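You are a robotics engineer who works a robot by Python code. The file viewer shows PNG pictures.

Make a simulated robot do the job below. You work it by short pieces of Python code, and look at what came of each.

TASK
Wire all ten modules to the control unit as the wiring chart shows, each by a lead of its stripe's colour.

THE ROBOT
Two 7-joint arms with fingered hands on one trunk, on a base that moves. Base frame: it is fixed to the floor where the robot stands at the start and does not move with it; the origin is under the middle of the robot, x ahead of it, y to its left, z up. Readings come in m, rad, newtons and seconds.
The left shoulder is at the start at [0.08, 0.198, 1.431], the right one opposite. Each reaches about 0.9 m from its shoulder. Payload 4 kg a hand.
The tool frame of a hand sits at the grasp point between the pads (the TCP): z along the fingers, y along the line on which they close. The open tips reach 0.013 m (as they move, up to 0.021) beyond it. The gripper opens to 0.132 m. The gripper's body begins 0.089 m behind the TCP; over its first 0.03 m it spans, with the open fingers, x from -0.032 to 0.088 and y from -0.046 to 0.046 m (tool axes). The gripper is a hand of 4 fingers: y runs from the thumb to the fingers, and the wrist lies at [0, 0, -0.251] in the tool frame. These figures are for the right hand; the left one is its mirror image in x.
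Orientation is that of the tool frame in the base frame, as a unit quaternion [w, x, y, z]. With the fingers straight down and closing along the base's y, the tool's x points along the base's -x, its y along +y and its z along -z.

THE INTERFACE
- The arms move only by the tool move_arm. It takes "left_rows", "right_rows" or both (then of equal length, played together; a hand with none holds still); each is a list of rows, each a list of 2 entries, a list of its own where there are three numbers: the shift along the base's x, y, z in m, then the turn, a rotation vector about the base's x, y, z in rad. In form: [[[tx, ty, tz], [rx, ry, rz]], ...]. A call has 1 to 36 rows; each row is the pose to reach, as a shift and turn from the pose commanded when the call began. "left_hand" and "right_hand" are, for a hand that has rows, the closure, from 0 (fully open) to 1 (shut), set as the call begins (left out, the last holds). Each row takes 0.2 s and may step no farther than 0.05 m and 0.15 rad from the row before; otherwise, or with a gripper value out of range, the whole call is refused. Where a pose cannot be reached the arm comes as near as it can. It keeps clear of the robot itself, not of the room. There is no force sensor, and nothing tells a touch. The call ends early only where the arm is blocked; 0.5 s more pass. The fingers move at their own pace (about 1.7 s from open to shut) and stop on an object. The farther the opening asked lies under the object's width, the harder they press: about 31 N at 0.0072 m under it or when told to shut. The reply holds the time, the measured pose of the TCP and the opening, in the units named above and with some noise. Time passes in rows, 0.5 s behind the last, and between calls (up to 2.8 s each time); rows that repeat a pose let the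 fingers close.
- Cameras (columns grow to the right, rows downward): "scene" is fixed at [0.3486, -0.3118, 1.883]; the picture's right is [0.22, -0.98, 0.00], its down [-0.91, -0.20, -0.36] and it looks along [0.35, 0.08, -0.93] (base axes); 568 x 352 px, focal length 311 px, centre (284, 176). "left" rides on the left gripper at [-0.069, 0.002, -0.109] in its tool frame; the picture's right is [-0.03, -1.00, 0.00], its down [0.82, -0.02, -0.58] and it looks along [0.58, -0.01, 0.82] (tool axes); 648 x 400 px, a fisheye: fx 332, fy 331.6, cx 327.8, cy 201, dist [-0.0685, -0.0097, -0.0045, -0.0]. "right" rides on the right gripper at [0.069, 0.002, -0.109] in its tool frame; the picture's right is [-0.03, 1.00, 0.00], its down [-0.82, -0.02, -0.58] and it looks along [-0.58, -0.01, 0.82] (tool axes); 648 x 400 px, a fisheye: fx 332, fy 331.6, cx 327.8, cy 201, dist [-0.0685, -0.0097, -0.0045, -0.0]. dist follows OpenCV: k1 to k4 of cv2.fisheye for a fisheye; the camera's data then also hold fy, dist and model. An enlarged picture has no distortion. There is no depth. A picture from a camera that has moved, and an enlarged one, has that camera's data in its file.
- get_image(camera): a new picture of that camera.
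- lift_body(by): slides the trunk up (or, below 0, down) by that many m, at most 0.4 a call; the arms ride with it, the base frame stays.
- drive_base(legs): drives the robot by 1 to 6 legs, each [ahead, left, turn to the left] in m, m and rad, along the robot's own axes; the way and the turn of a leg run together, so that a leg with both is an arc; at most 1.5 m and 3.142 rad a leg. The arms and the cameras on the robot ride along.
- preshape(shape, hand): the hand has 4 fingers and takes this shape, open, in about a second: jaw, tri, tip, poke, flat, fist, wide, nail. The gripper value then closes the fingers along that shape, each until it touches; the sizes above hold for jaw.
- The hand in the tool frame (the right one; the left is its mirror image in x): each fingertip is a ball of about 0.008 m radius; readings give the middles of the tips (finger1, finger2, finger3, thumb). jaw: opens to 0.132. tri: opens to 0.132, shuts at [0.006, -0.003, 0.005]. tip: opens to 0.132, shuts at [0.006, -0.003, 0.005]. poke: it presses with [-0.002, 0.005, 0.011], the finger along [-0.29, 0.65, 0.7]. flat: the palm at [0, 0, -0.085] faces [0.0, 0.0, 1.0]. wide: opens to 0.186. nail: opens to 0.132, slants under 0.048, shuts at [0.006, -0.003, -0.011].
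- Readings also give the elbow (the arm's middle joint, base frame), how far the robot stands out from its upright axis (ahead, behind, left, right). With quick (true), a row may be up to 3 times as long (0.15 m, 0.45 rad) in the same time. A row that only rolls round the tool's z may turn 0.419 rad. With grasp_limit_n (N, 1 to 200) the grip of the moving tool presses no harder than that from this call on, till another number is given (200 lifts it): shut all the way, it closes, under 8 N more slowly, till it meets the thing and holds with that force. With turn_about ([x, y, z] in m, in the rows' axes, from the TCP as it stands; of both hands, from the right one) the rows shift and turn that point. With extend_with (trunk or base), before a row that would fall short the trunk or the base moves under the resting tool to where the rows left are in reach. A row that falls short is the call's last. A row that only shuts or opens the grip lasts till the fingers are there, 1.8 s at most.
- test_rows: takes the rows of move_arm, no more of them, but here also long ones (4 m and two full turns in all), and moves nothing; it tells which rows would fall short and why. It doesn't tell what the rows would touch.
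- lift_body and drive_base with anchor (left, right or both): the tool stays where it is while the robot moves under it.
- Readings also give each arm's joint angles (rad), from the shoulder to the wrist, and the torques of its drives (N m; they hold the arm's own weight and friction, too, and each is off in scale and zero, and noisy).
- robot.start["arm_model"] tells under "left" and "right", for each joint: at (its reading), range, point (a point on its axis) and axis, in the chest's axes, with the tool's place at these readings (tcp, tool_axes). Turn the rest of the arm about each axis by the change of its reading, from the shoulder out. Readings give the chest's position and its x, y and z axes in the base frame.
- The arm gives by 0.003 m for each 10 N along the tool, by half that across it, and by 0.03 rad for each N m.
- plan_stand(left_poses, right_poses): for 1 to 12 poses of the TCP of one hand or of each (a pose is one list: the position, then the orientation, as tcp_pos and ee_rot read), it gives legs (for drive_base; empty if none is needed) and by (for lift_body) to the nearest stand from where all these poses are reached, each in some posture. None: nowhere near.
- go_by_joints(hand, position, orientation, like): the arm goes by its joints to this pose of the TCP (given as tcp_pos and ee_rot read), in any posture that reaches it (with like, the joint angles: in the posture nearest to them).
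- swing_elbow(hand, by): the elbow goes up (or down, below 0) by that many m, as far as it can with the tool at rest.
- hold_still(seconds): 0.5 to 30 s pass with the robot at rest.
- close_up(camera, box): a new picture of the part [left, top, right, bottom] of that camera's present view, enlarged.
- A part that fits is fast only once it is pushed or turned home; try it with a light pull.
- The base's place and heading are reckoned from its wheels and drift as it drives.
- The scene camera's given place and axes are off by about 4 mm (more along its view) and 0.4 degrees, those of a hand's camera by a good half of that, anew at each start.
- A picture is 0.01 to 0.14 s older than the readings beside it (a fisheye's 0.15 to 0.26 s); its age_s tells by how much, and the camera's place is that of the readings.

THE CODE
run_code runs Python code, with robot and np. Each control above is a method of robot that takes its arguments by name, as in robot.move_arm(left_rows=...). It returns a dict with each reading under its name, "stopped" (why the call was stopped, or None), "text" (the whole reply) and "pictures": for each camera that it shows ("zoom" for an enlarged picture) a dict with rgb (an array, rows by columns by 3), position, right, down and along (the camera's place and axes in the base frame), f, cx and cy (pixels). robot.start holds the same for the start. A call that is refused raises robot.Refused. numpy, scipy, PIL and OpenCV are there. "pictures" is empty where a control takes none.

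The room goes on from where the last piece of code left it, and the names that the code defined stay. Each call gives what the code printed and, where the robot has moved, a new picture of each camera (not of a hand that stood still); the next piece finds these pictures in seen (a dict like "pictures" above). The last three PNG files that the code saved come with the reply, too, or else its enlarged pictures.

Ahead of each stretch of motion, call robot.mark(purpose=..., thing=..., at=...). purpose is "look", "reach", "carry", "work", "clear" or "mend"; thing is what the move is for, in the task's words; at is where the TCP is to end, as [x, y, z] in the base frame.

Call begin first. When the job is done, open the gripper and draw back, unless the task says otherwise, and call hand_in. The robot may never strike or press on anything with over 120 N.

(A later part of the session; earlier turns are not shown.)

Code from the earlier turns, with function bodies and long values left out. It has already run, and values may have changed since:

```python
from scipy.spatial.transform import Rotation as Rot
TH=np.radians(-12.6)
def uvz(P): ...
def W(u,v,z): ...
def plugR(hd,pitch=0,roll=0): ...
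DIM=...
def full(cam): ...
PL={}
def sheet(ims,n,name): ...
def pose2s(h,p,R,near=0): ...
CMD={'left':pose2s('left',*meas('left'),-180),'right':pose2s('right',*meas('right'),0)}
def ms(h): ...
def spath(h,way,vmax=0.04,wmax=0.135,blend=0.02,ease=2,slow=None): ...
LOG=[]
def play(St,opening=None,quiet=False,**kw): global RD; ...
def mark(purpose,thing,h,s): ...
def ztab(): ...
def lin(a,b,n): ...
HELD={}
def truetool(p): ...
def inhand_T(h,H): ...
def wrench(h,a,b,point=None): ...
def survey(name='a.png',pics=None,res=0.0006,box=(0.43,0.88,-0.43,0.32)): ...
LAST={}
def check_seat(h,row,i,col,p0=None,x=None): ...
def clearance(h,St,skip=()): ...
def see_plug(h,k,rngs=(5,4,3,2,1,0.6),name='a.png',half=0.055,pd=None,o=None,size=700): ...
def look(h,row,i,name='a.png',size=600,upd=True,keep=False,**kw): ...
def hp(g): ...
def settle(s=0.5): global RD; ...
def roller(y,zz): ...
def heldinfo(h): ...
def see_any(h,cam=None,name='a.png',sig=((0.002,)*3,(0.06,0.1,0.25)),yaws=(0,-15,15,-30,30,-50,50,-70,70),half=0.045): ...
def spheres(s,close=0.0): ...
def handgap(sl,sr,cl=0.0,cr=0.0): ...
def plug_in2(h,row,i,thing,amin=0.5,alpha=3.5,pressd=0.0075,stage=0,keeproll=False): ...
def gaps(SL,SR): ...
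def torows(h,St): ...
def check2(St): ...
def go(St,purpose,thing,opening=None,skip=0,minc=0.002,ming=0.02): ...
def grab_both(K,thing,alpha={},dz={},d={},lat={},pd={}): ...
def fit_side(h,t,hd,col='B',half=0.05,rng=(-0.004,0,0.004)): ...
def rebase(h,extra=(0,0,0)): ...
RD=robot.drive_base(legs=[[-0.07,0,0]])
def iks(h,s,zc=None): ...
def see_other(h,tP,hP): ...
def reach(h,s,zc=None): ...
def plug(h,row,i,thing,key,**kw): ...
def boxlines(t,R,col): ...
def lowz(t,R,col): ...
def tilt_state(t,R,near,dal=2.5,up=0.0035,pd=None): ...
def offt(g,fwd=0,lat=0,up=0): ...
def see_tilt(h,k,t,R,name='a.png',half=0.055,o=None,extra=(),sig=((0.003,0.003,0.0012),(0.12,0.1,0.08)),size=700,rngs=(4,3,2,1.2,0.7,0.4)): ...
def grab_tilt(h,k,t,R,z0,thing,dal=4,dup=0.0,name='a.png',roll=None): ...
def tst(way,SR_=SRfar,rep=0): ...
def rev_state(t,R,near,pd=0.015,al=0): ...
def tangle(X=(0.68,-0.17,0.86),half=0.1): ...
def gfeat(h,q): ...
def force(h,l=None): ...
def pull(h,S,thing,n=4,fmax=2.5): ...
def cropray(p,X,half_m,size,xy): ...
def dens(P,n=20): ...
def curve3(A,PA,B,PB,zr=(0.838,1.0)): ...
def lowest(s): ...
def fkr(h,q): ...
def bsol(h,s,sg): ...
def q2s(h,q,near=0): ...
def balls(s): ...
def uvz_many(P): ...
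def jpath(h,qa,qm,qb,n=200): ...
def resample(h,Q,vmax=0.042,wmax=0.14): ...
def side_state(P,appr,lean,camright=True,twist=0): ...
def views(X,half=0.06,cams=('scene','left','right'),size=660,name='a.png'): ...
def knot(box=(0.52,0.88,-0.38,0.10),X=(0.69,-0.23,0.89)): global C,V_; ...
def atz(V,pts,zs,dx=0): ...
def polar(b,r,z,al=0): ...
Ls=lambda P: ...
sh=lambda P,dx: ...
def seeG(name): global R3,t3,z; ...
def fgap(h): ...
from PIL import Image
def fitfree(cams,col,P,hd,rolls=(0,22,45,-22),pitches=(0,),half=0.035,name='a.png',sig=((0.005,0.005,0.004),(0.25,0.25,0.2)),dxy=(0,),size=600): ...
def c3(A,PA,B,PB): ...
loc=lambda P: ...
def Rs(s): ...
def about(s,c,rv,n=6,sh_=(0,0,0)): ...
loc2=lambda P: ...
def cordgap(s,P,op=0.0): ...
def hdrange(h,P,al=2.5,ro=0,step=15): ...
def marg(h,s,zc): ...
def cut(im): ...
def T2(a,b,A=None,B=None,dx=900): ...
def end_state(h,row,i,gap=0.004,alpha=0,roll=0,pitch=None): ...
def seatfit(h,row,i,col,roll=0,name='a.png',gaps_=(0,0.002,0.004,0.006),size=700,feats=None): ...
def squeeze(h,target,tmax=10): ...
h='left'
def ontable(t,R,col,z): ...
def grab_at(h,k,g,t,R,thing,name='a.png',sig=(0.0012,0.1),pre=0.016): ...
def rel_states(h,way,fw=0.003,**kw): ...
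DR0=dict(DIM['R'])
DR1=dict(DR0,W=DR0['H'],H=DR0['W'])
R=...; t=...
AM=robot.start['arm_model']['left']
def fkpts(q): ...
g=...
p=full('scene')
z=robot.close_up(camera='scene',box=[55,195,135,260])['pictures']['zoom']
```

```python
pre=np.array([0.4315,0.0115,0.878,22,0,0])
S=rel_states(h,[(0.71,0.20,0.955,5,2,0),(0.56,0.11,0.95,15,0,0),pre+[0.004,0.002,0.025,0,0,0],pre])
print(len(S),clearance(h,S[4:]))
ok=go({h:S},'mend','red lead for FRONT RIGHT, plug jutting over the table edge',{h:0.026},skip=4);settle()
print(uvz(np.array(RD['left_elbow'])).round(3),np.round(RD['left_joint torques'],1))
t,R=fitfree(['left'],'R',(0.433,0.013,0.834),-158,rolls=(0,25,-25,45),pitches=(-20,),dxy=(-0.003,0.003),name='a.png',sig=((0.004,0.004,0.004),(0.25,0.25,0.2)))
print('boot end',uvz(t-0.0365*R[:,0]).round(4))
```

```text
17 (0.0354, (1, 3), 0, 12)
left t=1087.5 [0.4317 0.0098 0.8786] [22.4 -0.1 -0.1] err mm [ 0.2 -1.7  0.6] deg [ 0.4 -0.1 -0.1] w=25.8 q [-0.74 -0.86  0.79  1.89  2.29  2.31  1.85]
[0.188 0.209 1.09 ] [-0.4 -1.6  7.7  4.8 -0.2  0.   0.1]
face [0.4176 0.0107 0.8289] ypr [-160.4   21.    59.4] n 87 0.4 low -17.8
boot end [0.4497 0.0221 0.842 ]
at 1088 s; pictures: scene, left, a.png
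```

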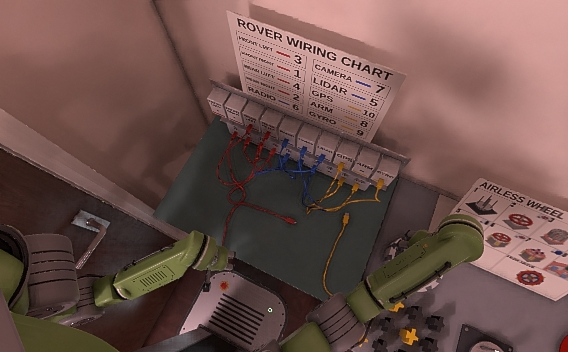

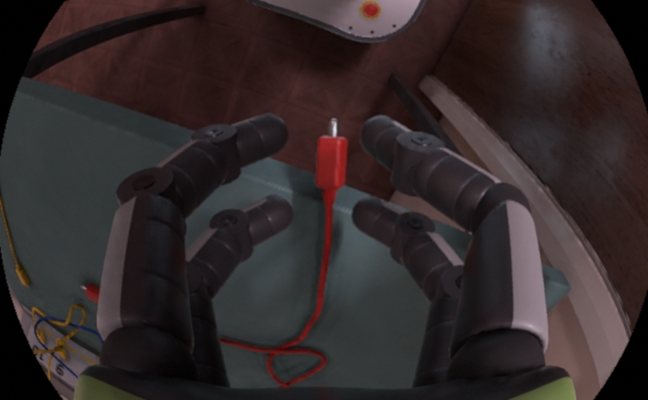

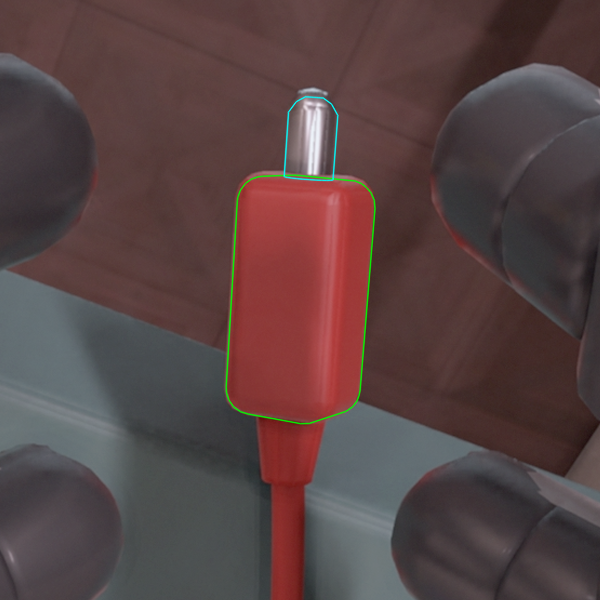

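```python
P=uvz(t-0.011*R[:,0]);g=np.array([P[0],P[1],P[2]+0.0005,20,0,0]);print(g)
S=spath(h,[g+[0,0,0.016,0,0,0],g],vmax=0.016,blend=0.005,ease=0,slow=(0.012,0.005))
mark('mend','red lead for FRONT RIGHT, plug jutting over the table edge',h,g);b=LOG[-1]
play({h:S},quiet=True);F=wrench(h,b,LOG[-1])[0].round(1);print(F)
if np.linalg.norm(F)<5:
    play({h:[g]*3},{h:0.0065},quiet=True);print(wrench(h,b,LOG[-1])[0].round(1),fgap(h))
    o=views(tuple(P),0.04,cams=('left',),size=700)
```

```text
[ 0.4273  0.0141  0.8334 20.      0.      0.    ]
[ 0.  -0.2 -0.2]
[ 0.1 -0.3  0.1] (np.float64(24.9), np.float64(11.8))
at 1091 s; pictures: scene, left, a.png
```

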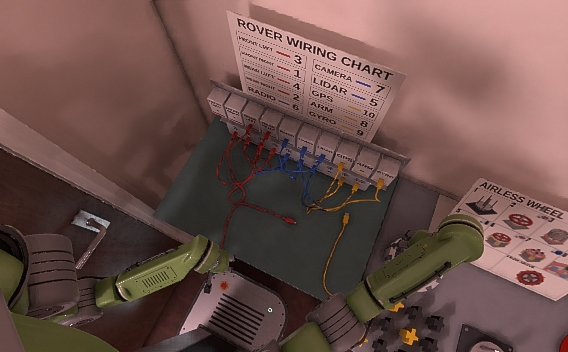

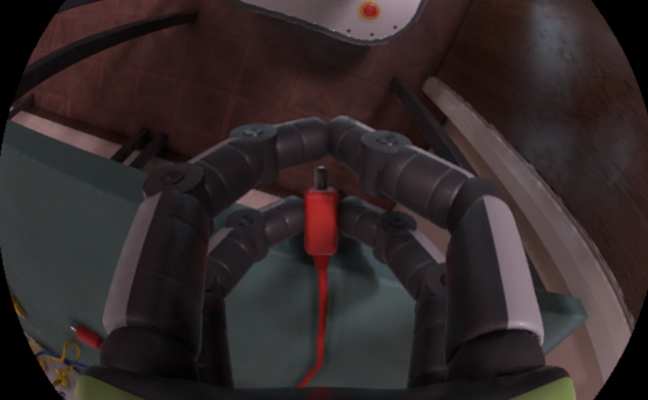

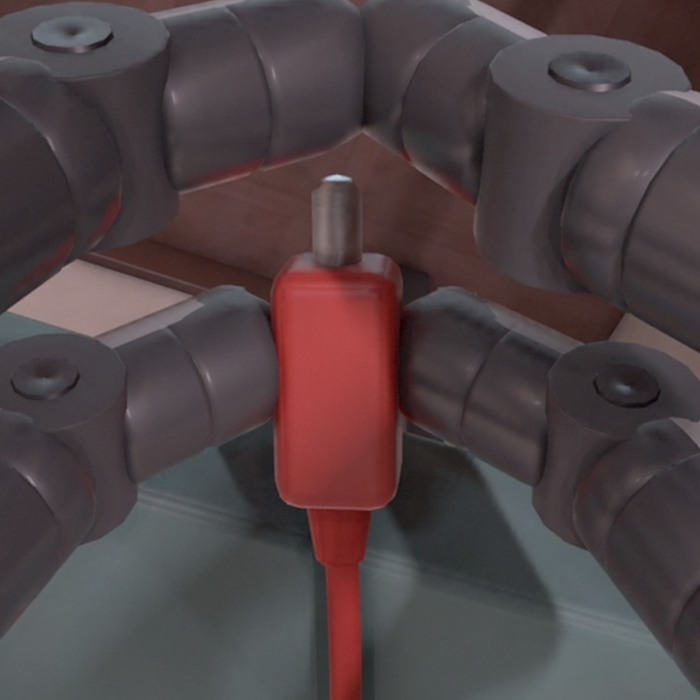

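```python
DIM['R']=DR1
t,R=fitfree(['left'],'R',tuple(P+[0.002,0.001,0.001]),-160,rolls=(0,),pitches=(-10,-20),name='b.png',sig=((0.003,0.003,0.002),(0.15,0.15,0.2)))
pit=Rot.from_matrix(plugR(TH).T@R).as_euler('ZYX',degrees=True)[1];al=-min(15,max(pit-4,0));print(pit,al)
c=CMD[h].copy();e=np.array([0.523,-0.1275,0.8498,62,al,0])
S=spath(h,[c+[-0.001,-0.002,0.026,0,-3,0],(0.447,-0.04,0.868,34,-8,0),(0.485,-0.095,0.868,50,al,0),e+[0,0,0.012,0,0,0],e],vmax=0.025,blend=0.012,slow=(0.008,0.004))
b=LOG[-1];ok=go({h:S},'mend','red lead for FRONT RIGHT, plug back onto the table');print(force(h),fgap(h))
o=views(tuple(e[:3]),0.04,cams=('left','scene'),size=700)
```

```text
face [0.4168 0.0085 0.8408] ypr [-159.    -8.5    2. ] n 56 1.69 low -9.8
-8.50392170278955 0
left t=1094.3 [ 0.5229 -0.1279  0.8502] [62.1  0.2  0.1] err mm [-0.1 -0.4  0.4] deg [0.1 0.2 0.1] w=9.9 q [-0.85 -0.16  0.57  1.4   2.31  2.29  2.67]
[ 0.  -0.3 -0.5] (np.float64(23.7), np.float64(11.8))
at 1094 s; pictures: scene, left, b.png, a.png
```

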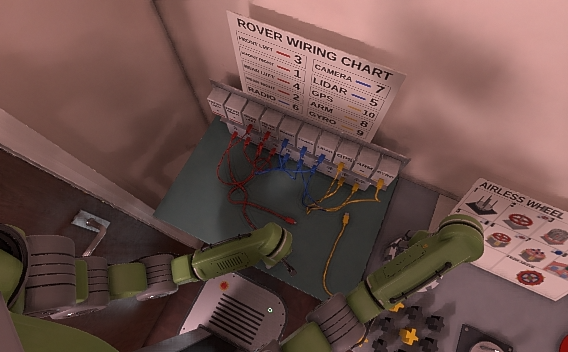

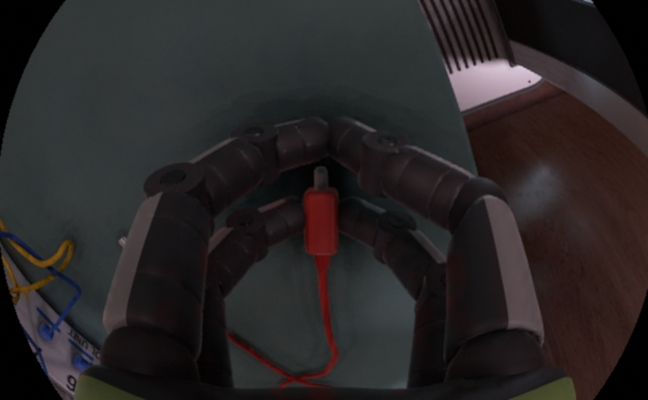

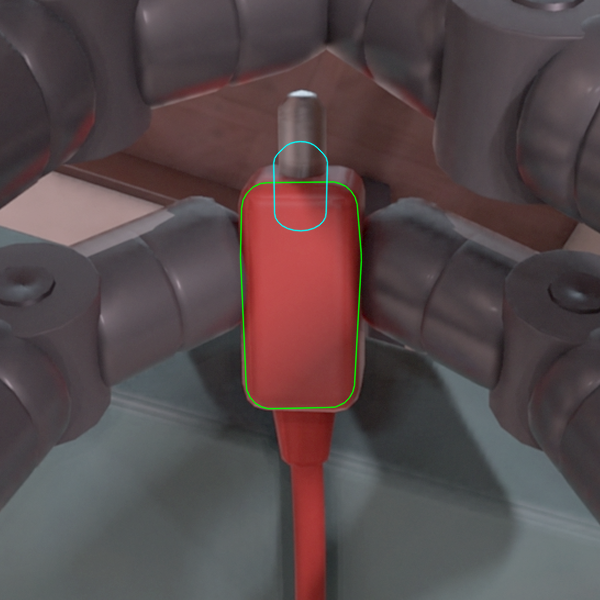

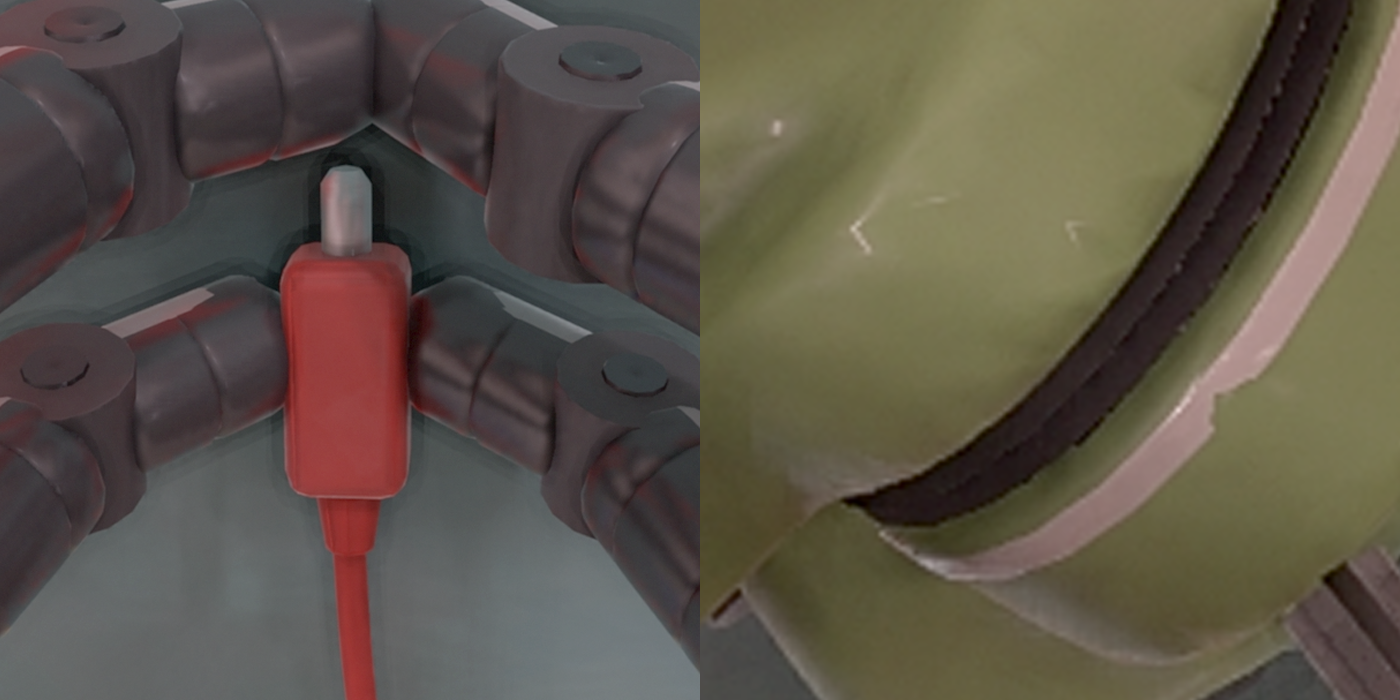

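```python
c=CMD[h].copy();pre=np.array([0.527,-0.1195,0.89,-118,0,0])
S=np.r_[[c,c],spath(h,[c+[0,0,0.028,0,0,0],(0.525,-0.124,0.892,20,0,0),pre],wmax=0.145,blend=0.008)]
ok=go({h:S},'mend','red lead for FRONT RIGHT, second plug',{h:0.0225},skip=3);settle()
PL['R2b']=(W(0.5178,-0.1372,ztab()+0.0065),plugR(TH+np.radians(-118)))
for D_ in(DR0,DR1):
    DIM['R']=D_;o=see_plug(h,'R2b',name='a.png' if D_ is DR0 else 'b.png')
```

```text
left t=1100.6 [ 0.5281 -0.1211  0.8908] [-117.9    0.2   -0.2] err mm [ 1.1 -1.6  0.8] deg [ 0.1  0.2 -0.2] w=21.8 q [-0.73 -0.47  1.16  1.09  2.35  2.23 -0.55]
R2b left [ 0.5175 -0.1376] hd -110.3 moved [-0.3 -0.4] n 83 res 0.05 | free dz 0.7 ypr [ 0.1 -1.6 -0.7] 88
R2b left [ 0.5178 -0.1375] hd -109.2 moved [0.3 0.1] n 67 res 0.15 | free dz 2.2 ypr [-0.8  0.7  2.3] 82
at 1101 s; pictures: scene, left, a.png, b.png
```

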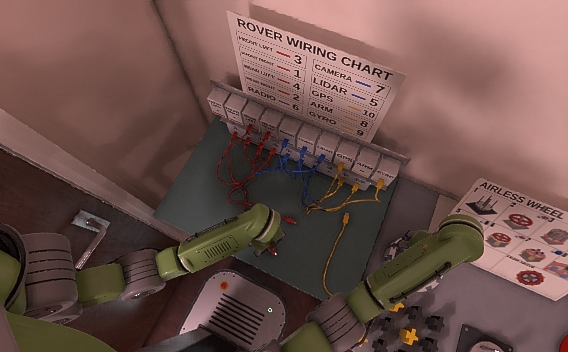

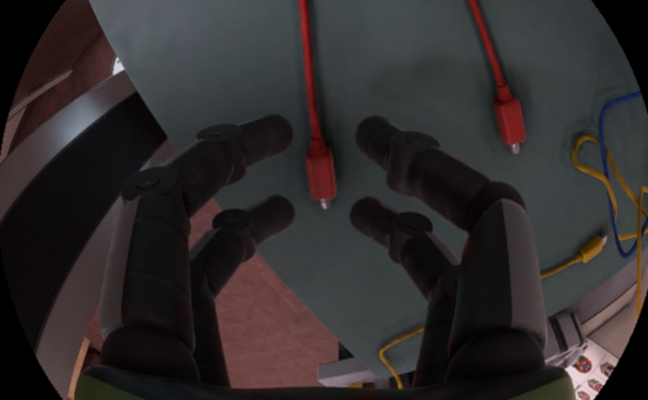

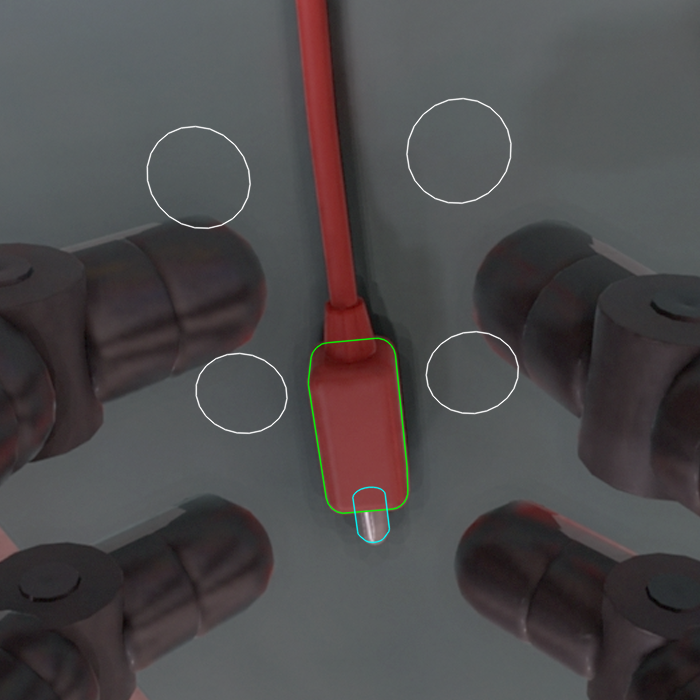

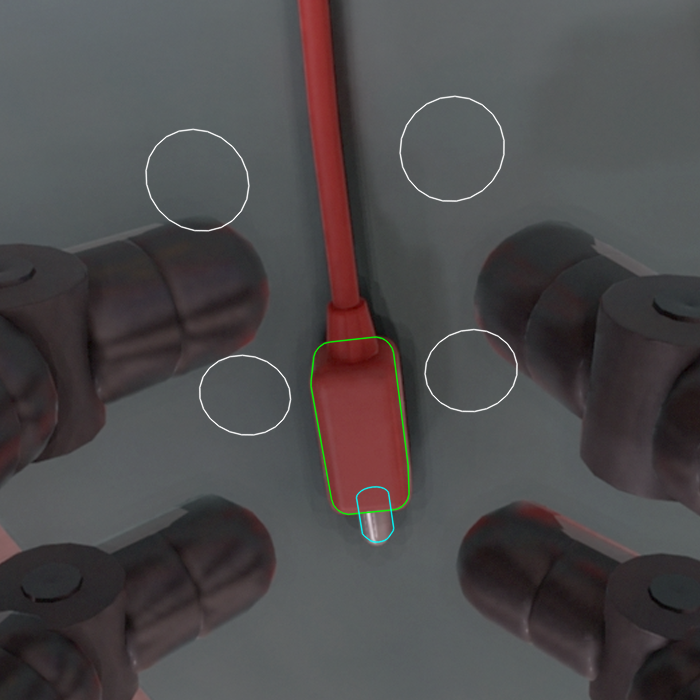

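```python
DIM['R']=DR0;o=see_plug(h,'R2b',name=None)
ok=grab_both({h:'R2b'},'red lead for FRONT RIGHT, second plug',alpha={h:-0.5},dz={h:-0.0019})
print(fgap(h),inhand_T(h,HELD[h]))
C=survey('b.png',res=0.0004,box=(0.44,0.88,-0.28,0.30))
```

```text
R2b left [ 0.5175 -0.1375] hd -110.3 moved [-0.3 -0. ] n 82 res 0.06 | free dz 0.6 ypr [ 0.1 -1.6 -1.1] 87
landing force {'left': array([ 0.3, -1.1, -4.1])}
left [  4.2  12.  -12.2  -4.4] [-0.1  0.7 -0.7]
first [19.46 -0.68 -1.35 -0.21  0.43  0.22] 62
held [19.21 -0.69 -1.02 -0.16  0.71  0.06] n 59 res 0.83
(np.float64(24.2), np.float64(8.6)) [19.21 -0.69 -1.02 -0.16  0.71  0.06]
0 R [0.8574 0.1902] 0 n 50 area 231
1 R [0.8468 0.1357] 8 n 15 area 241
2 R [0.846  0.0812] 4 n 17 area 280
3 R [0.8477 0.0295] 0 n 16 area 218
4 R [ 0.6375 -0.1514] -89 n 66 area 446
5 B [ 0.8576 -0.0257] -1 n 51 area 258
6 B [ 0.8538 -0.0798] 2 n 39 area 254
7 B [ 0.8498 -0.1341] 0 n 32 area 231
8 Y [ 0.8475 -0.2423] -8 n 28 area 223
9 Y [ 0.8472 -0.2951] -8 n 23 area 234
10 Y [ 0.7356 -0.303 ] 9 n 47 area 532
at 1103 s; pictures: scene, left, a.png, b.png
```

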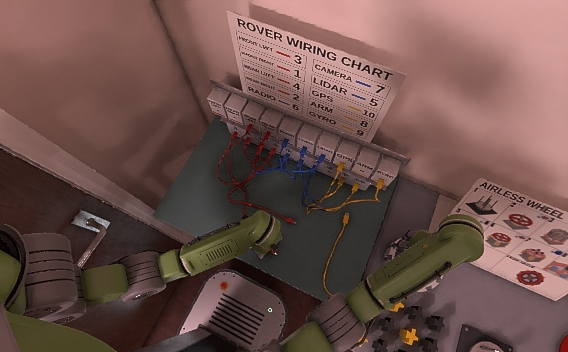

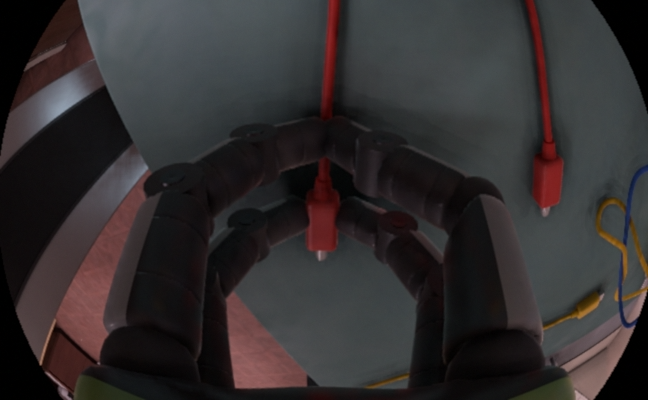

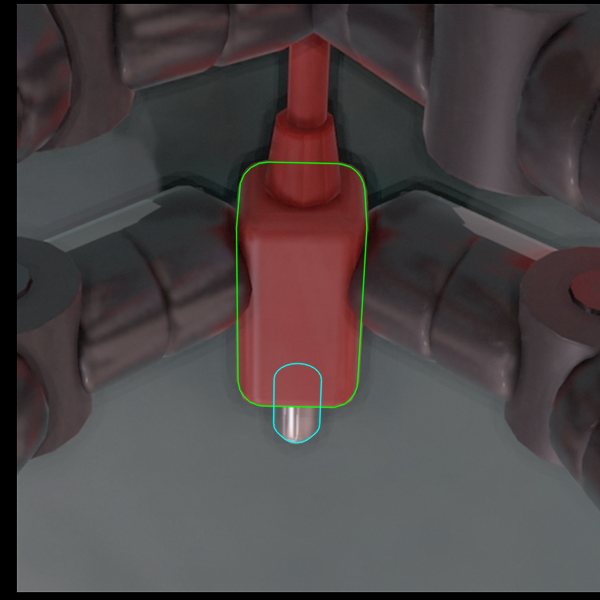

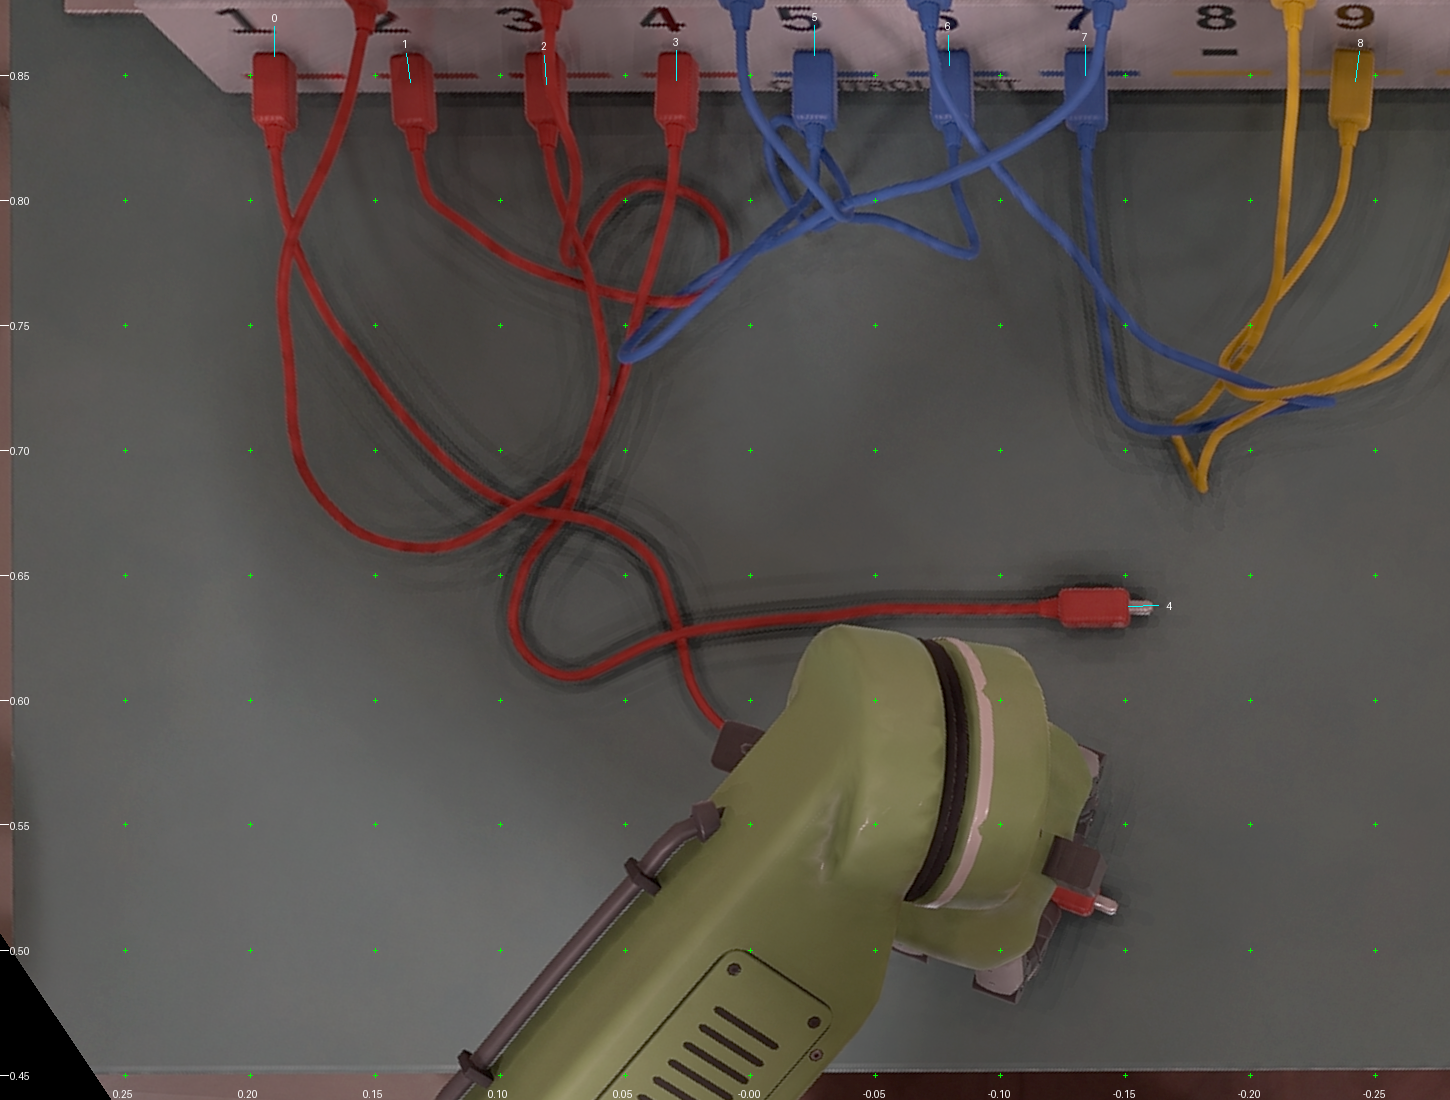

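```python
c=CMD[h].copy();s=end_state(h,1,2,gap=0.004,alpha=1.5);print(s.round(4))
S=spath(h,[c+[0,0.004,0.03,0,0,0],(0.53,-0.06,0.925,-92,0,0),(0.548,0.02,0.962,-65,0,0),(0.595,0.12,0.99,-33,1,0),(0.68,0.185,1.003,-8,1.5,0),s+[-0.03,0.006,0.005,0,0,0],s],vmax=0.028,blend=0.015,slow=(0.008,0.004))
print(len(S),clearance(h,S))
n1=int(np.argmin(np.linalg.norm(S[:,:3]-[0.70,0.185,1.0],axis=1)))+1
ok=go({h:S[:n1]},'carry','red lead for FRONT RIGHT, to its module');print(force(h),fgap(h))
C=survey('a.png',res=0.0004,box=(0.44,0.88,-0.28,0.30))
```

```text
[ 0.8098  0.165   0.9911  0.3659  1.504  -0.0076]
23 (0.015, (1, 3), 22, 10)
left t=1108.1 [0.7033 0.181  1.0007] [-6.   1.5  0.1] err mm [ 1.2 -0.9 -0.8] deg [ 0.1 -0.   0.1] w=6.8 q [ 0.1  -0.21  1.2   1.05  1.99  2.7   0.21]
[-1.5  0.1  0.9] (np.float64(25.4), np.float64(23.0))
0 R [0.8559 0.1902] 0 n 51 area 214
1 R [0.8467 0.1353] 8 n 17 area 257
2 R [0.8463 0.0813] 4 n 15 area 275
3 R [0.8477 0.0291] 0 n 15 area 221
4 R [0.7628 0.2513] -6 n 32 area 349
5 R [ 0.6386 -0.1174] -92 n 65 area 444
6 B [ 0.8579 -0.0258] -1 n 52 area 259
7 B [ 0.8538 -0.0797] 3 n 42 area 242
8 B [ 0.85   -0.1341] 0 n 33 area 229
9 Y [ 0.8474 -0.2421] -8 n 20 area 225
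10 Y [ 0.8473 -0.2953] -8 n 19 area 229
11 Y [ 0.7356 -0.3028] 9 n 50 area 532
at 1108 s; pictures: scene, left, a.png
```

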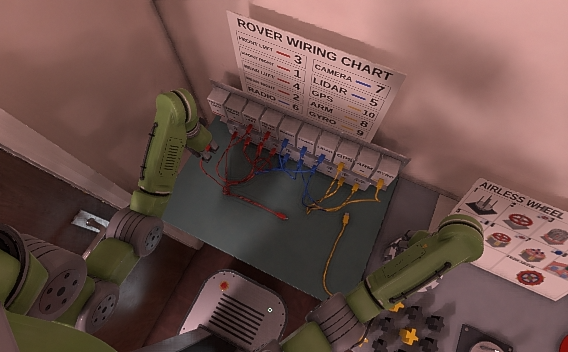

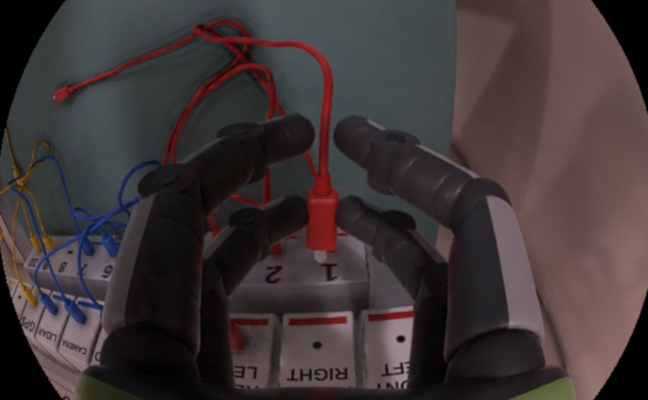

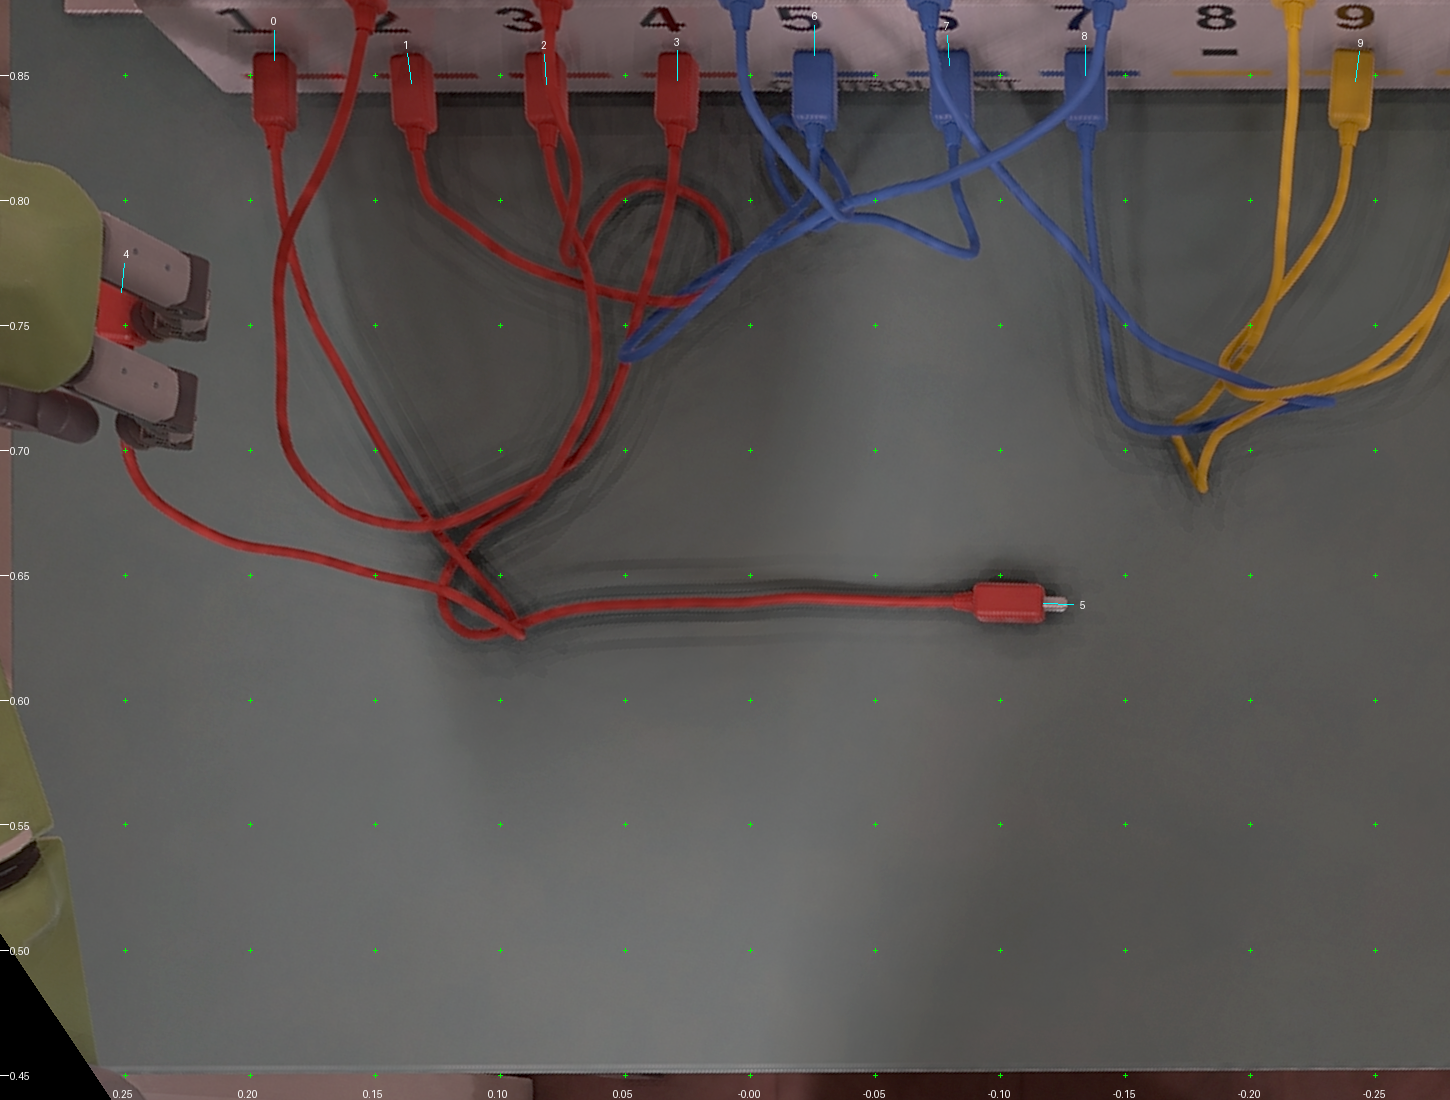

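```python
ok=go({h:S[n1:]},'carry','red lead for FRONT RIGHT, to its module');settle();print(force(h),fgap(h))
a,f,e=look(h,1,2)
```

```text
left t=1110.5 [0.8096 0.1646 0.9901] [ 0.8  1.6 -0.3] err mm [-0.1 -0.4 -1. ] deg [ 0.4  0.1 -0.3] w=7.0 q [0.05 0.33 0.77 0.83 2.2  2.45 0.59]
[0.2 0.1 0.4] (np.float64(23.8), np.float64(23.0))
locate [1.6 0.  0.7] +- [0.57 0.42 0.52] [-0.7 -1.7  1.5] h1.2:15/0.3 s1.5:17/0.1
held [18.83 -0.83 -0.47 -0.27  4.36 -0.87] n 57 res 0.68
tip: ahead -1.85 left -0.19 up 1.25 | front face: ahead -11.30 left -0.24 up 0.27 | yaw 0.3 pitch 5.9 roll -1.0
hand-CMD [ 1.8 -0.2 -0.7  0.4  0.1 -0.2]
at 1111 s; pictures: scene, left, a.png
```

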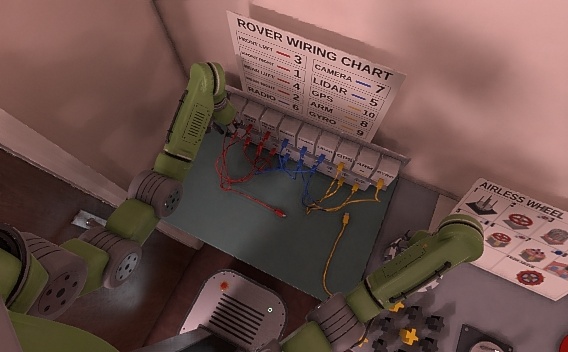

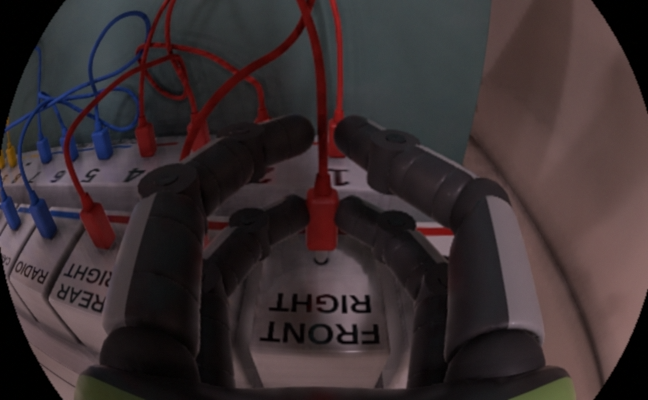

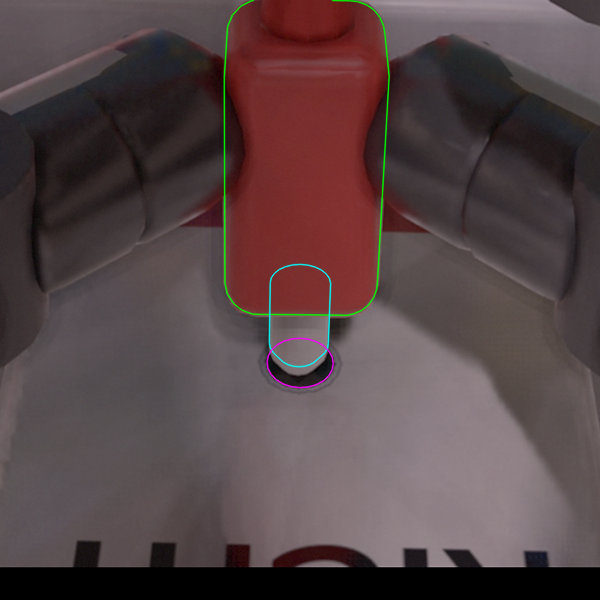

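```python
ok=plug(h,1,2,'red lead for FRONT RIGHT, plug into its module','R2',pressd=0.0085);print(fgap(h))
```

```text
mouth force [2.8 0.3 0.2]
locate [1.6 0.4 1. ] +- [0.9  0.45 0.84] [ 0.3 -1.8  0.3] h1.2:15/0.4
held [18.74 -0.92 -0.83 -0.68  4.58 -1.35] n 61 res 0.52
tip: ahead 0.84 left -0.04 up 0.62 | front face: ahead -8.61 left -0.03 up -0.37 | yaw -0.1 pitch 6.0 roll -1.6
hand-CMD [-0.5 -0.1  0.5  0.4 -0.1 -0.2]
lowered 0.8
push force [11.7 -0.3 -1.6]
locate [-0.5 -0.2  0.6] +- [0.7  0.59 0.83] [-2.2  0.4  0.7] s0.3:20/0.3 s0.6:17/0.6
held [15.85 -0.51 -3.45 -0.88  0.34 -1.18] n 32 res 1.87
tip: ahead 11.33 left 0.14 up -2.21 | front face: ahead 1.85 left 0.18 up -2.85 | yaw -0.2 pitch 3.8 roll -1.4
hand-CMD [-4.6 -0.3 -1.1  0.5 -0.  -0.3]
label shift left 0.1 up -1.0 match 0.99
gap mm -0.10 (raw 0.85)
ODD FIT
{'Y3': [(0, 10), (1, 8)], 'B3': [(0, 7), (1, 6)], 'R1': [(0, 2), (1, 4)], 'Y1': [], 'Y2': [(0, 9), (1, 10)], 'B2': [(0, 5), (1, 7)], 'B1': [(0, 6), (1, 5)], 'R4': [(0, 4), (1, 3)], 'R3': [(0, 3)], 'R2': [(0, 1)]}
(np.float64(17.2), np.float64(23.0))
at 1115 s; pictures: scene, left, a.png
```

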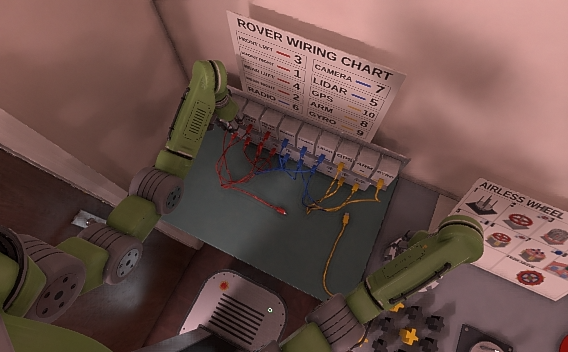

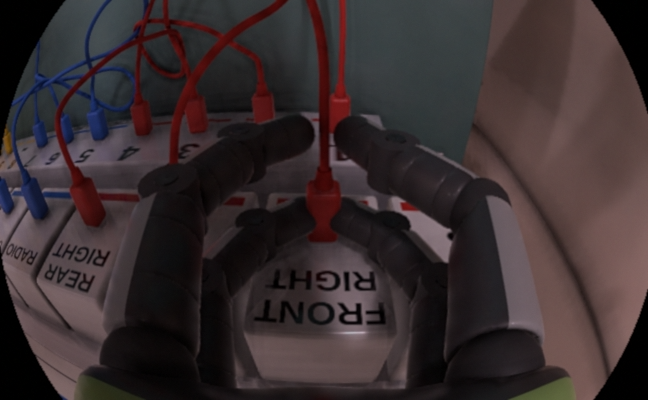

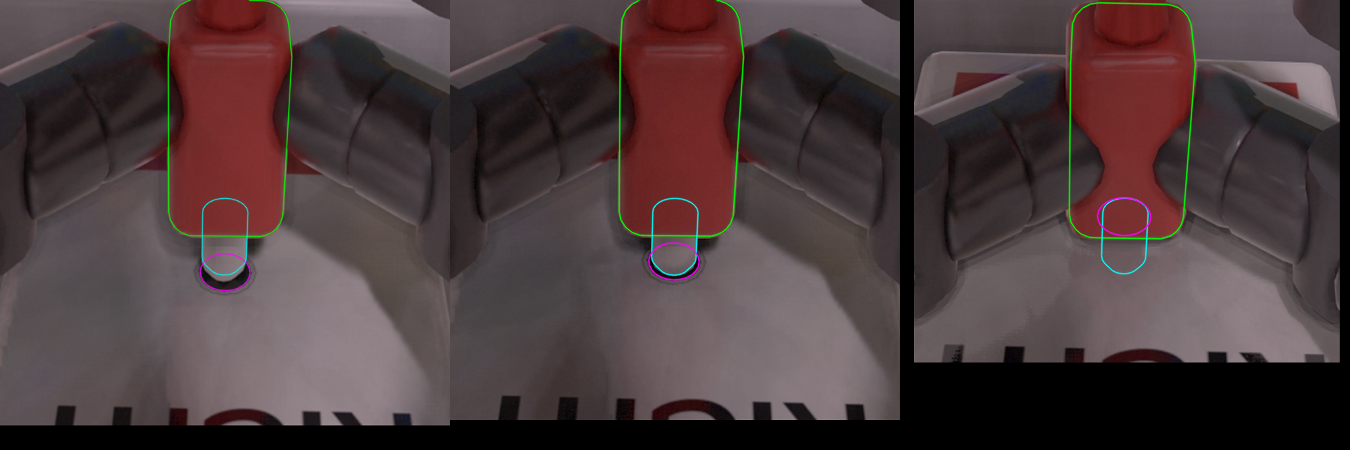

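```python
o=seatfit(h,1,2,'R',0,gaps_=(0,0.0015,0.003));t6,R6,z,im=o
tp=pose2s(h,*truetool(z),0);print('pinch rel. face mm',((tp[:3]-uvz(t6))*1000).round(1),tp[3:].round(1),CMD[h],ms(h))
im=check_seat(h,1,4,'R');im2=check_seat(h,0,1,'R');sheet([im,im2],2,'b.png')
```

```text
locate [-0.5 -0.2  0.6] +- [0.7  0.59 0.83] [-2.2  0.4  0.7] s0.3:20/0.2 s0.6:17/0.6
seat 1 2 face (ahead,left,up) mm [-1.14 -0.   -0.42] ypr [-0.1  0.8 -2.9] n [56, 54, 55]
pinch rel. face mm [-13.    0.5   0. ] [ 0.8  3.5 -0.3] [ 0.8321  0.1653  0.9909  0.3659  3.5    -0.0076] [ 0.8287  0.1654  0.9902  0.7745  3.5937 -0.2041]
locate [-0.5 -0.2  0.6] +- [0.7  0.59 0.83] [-2.2  0.4  0.7] s0.3:20/0.3 s0.6:17/0.6
seat 1 4 face (ahead,left,up) mm [-1.12 -0.55 -0.86] ypr [0.4 1.5 2.2] n 83 sd [0.24 0.5  0.37]
locate [-0.5 -0.2  0.6] +- [0.7  0.59 0.83] [-2.1  0.4  0.7] s0.3:20/0.2 s0.6:17/0.6
seat 0 1 face (ahead,left,up) mm [-0.7  -0.06  0.05] ypr [ 0.3 -0.2  0.5] n 31 sd [0.21 0.1  0.45]
at 1115 s; pictures: a.png, b.png
```

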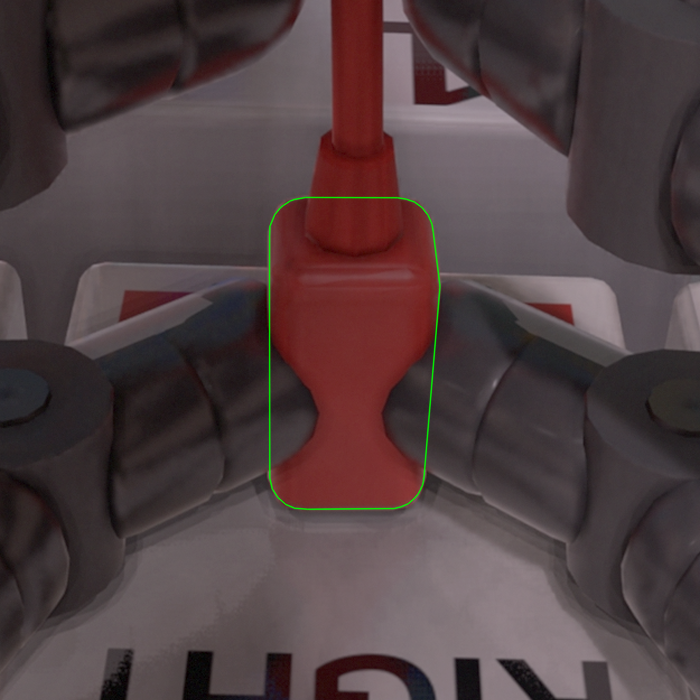

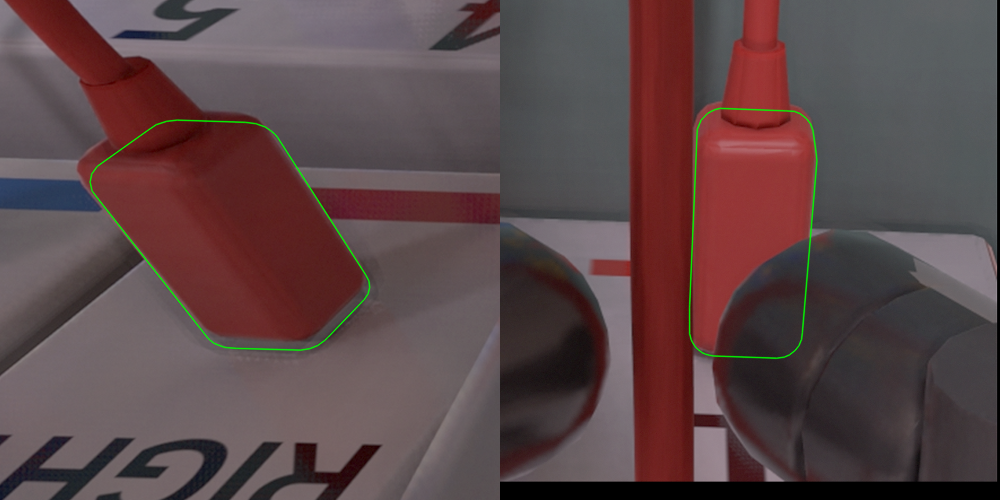

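```python
base=LAST[h]['base'];c=CMD[h].copy();s=c+[-0.009,0,0,0,0,0]
mark('work','red lead for FRONT RIGHT, light pull',h,s)
play({h:lin(c,s,3)});settle()
print(wrench(h,base,LOG[-1])[0].round(1),fgap(h))
o=seatfit(h,1,2,'R',0,gaps_=(0,0.0015,0.003));t6,R6,z,im=o
tp=pose2s(h,*truetool(z),0);print('pinch rel. face mm',((tp[:3]-uvz(t6))*1000).round(1))
im=check_seat(h,1,4,'R')
C=survey('b.png',res=0.0004,box=(0.44,0.88,-0.28,0.30))
```

```text
left t=1115.6 [0.8272 0.1639 0.9926] [ 0.7  3.8 -0.1] err mm [ 4.1 -1.4  1.7] deg [ 0.3  0.3 -0.1] w=6.0 q [0.05 0.36 0.72 0.86 2.25 2.38 0.64]
[-7.1 -0.2  0.4] (np.float64(17.2), np.float64(23.0))
locate [1.2 0.3 0.5] +- [0.76 0.7  0.97] [ 0.2 -2.   0.6] s0.3:20/0.2
seat 1 2 face (ahead,left,up) mm [-1.71  0.28  0.07] ypr [ 0.5 -0.3 -2.4] n [54, 54, 54]
pinch rel. face mm [-13.6   0.8   1.1]
locate [1.2 0.2 0.4] +- [0.76 0.7  0.96] [ 0.2 -2.   0.7] s0.3:20/0.1
seat 1 4 face (ahead,left,up) mm [-0.23 -0.92 -0.48] ypr [0.9 1.3 1.8] n 78 sd [0.25 0.49 0.36]
0 R [0.8474 0.1909] 4 n 24 area 224
1 R [0.8468 0.1354] 8 n 17 area 246
2 R [0.8462 0.0813] 4 n 19 area 277
3 R [0.8477 0.0291] 0 n 14 area 222
4 R [ 0.654  -0.1078] -94 n 42 area 412
5 B [ 0.8543 -0.0255] 0 n 40 area 258
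6 B [ 0.8543 -0.0798] 3 n 43 area 244
7 B [ 0.8497 -0.134 ] 1 n 35 area 234
8 Y [ 0.8474 -0.2421] -8 n 21 area 225
9 Y [ 0.8471 -0.2952] -8 n 20 area 239
10 Y [ 0.7356 -0.3029] 9 n 50 area 530
at 1116 s; pictures: scene, a.png, b.png
```

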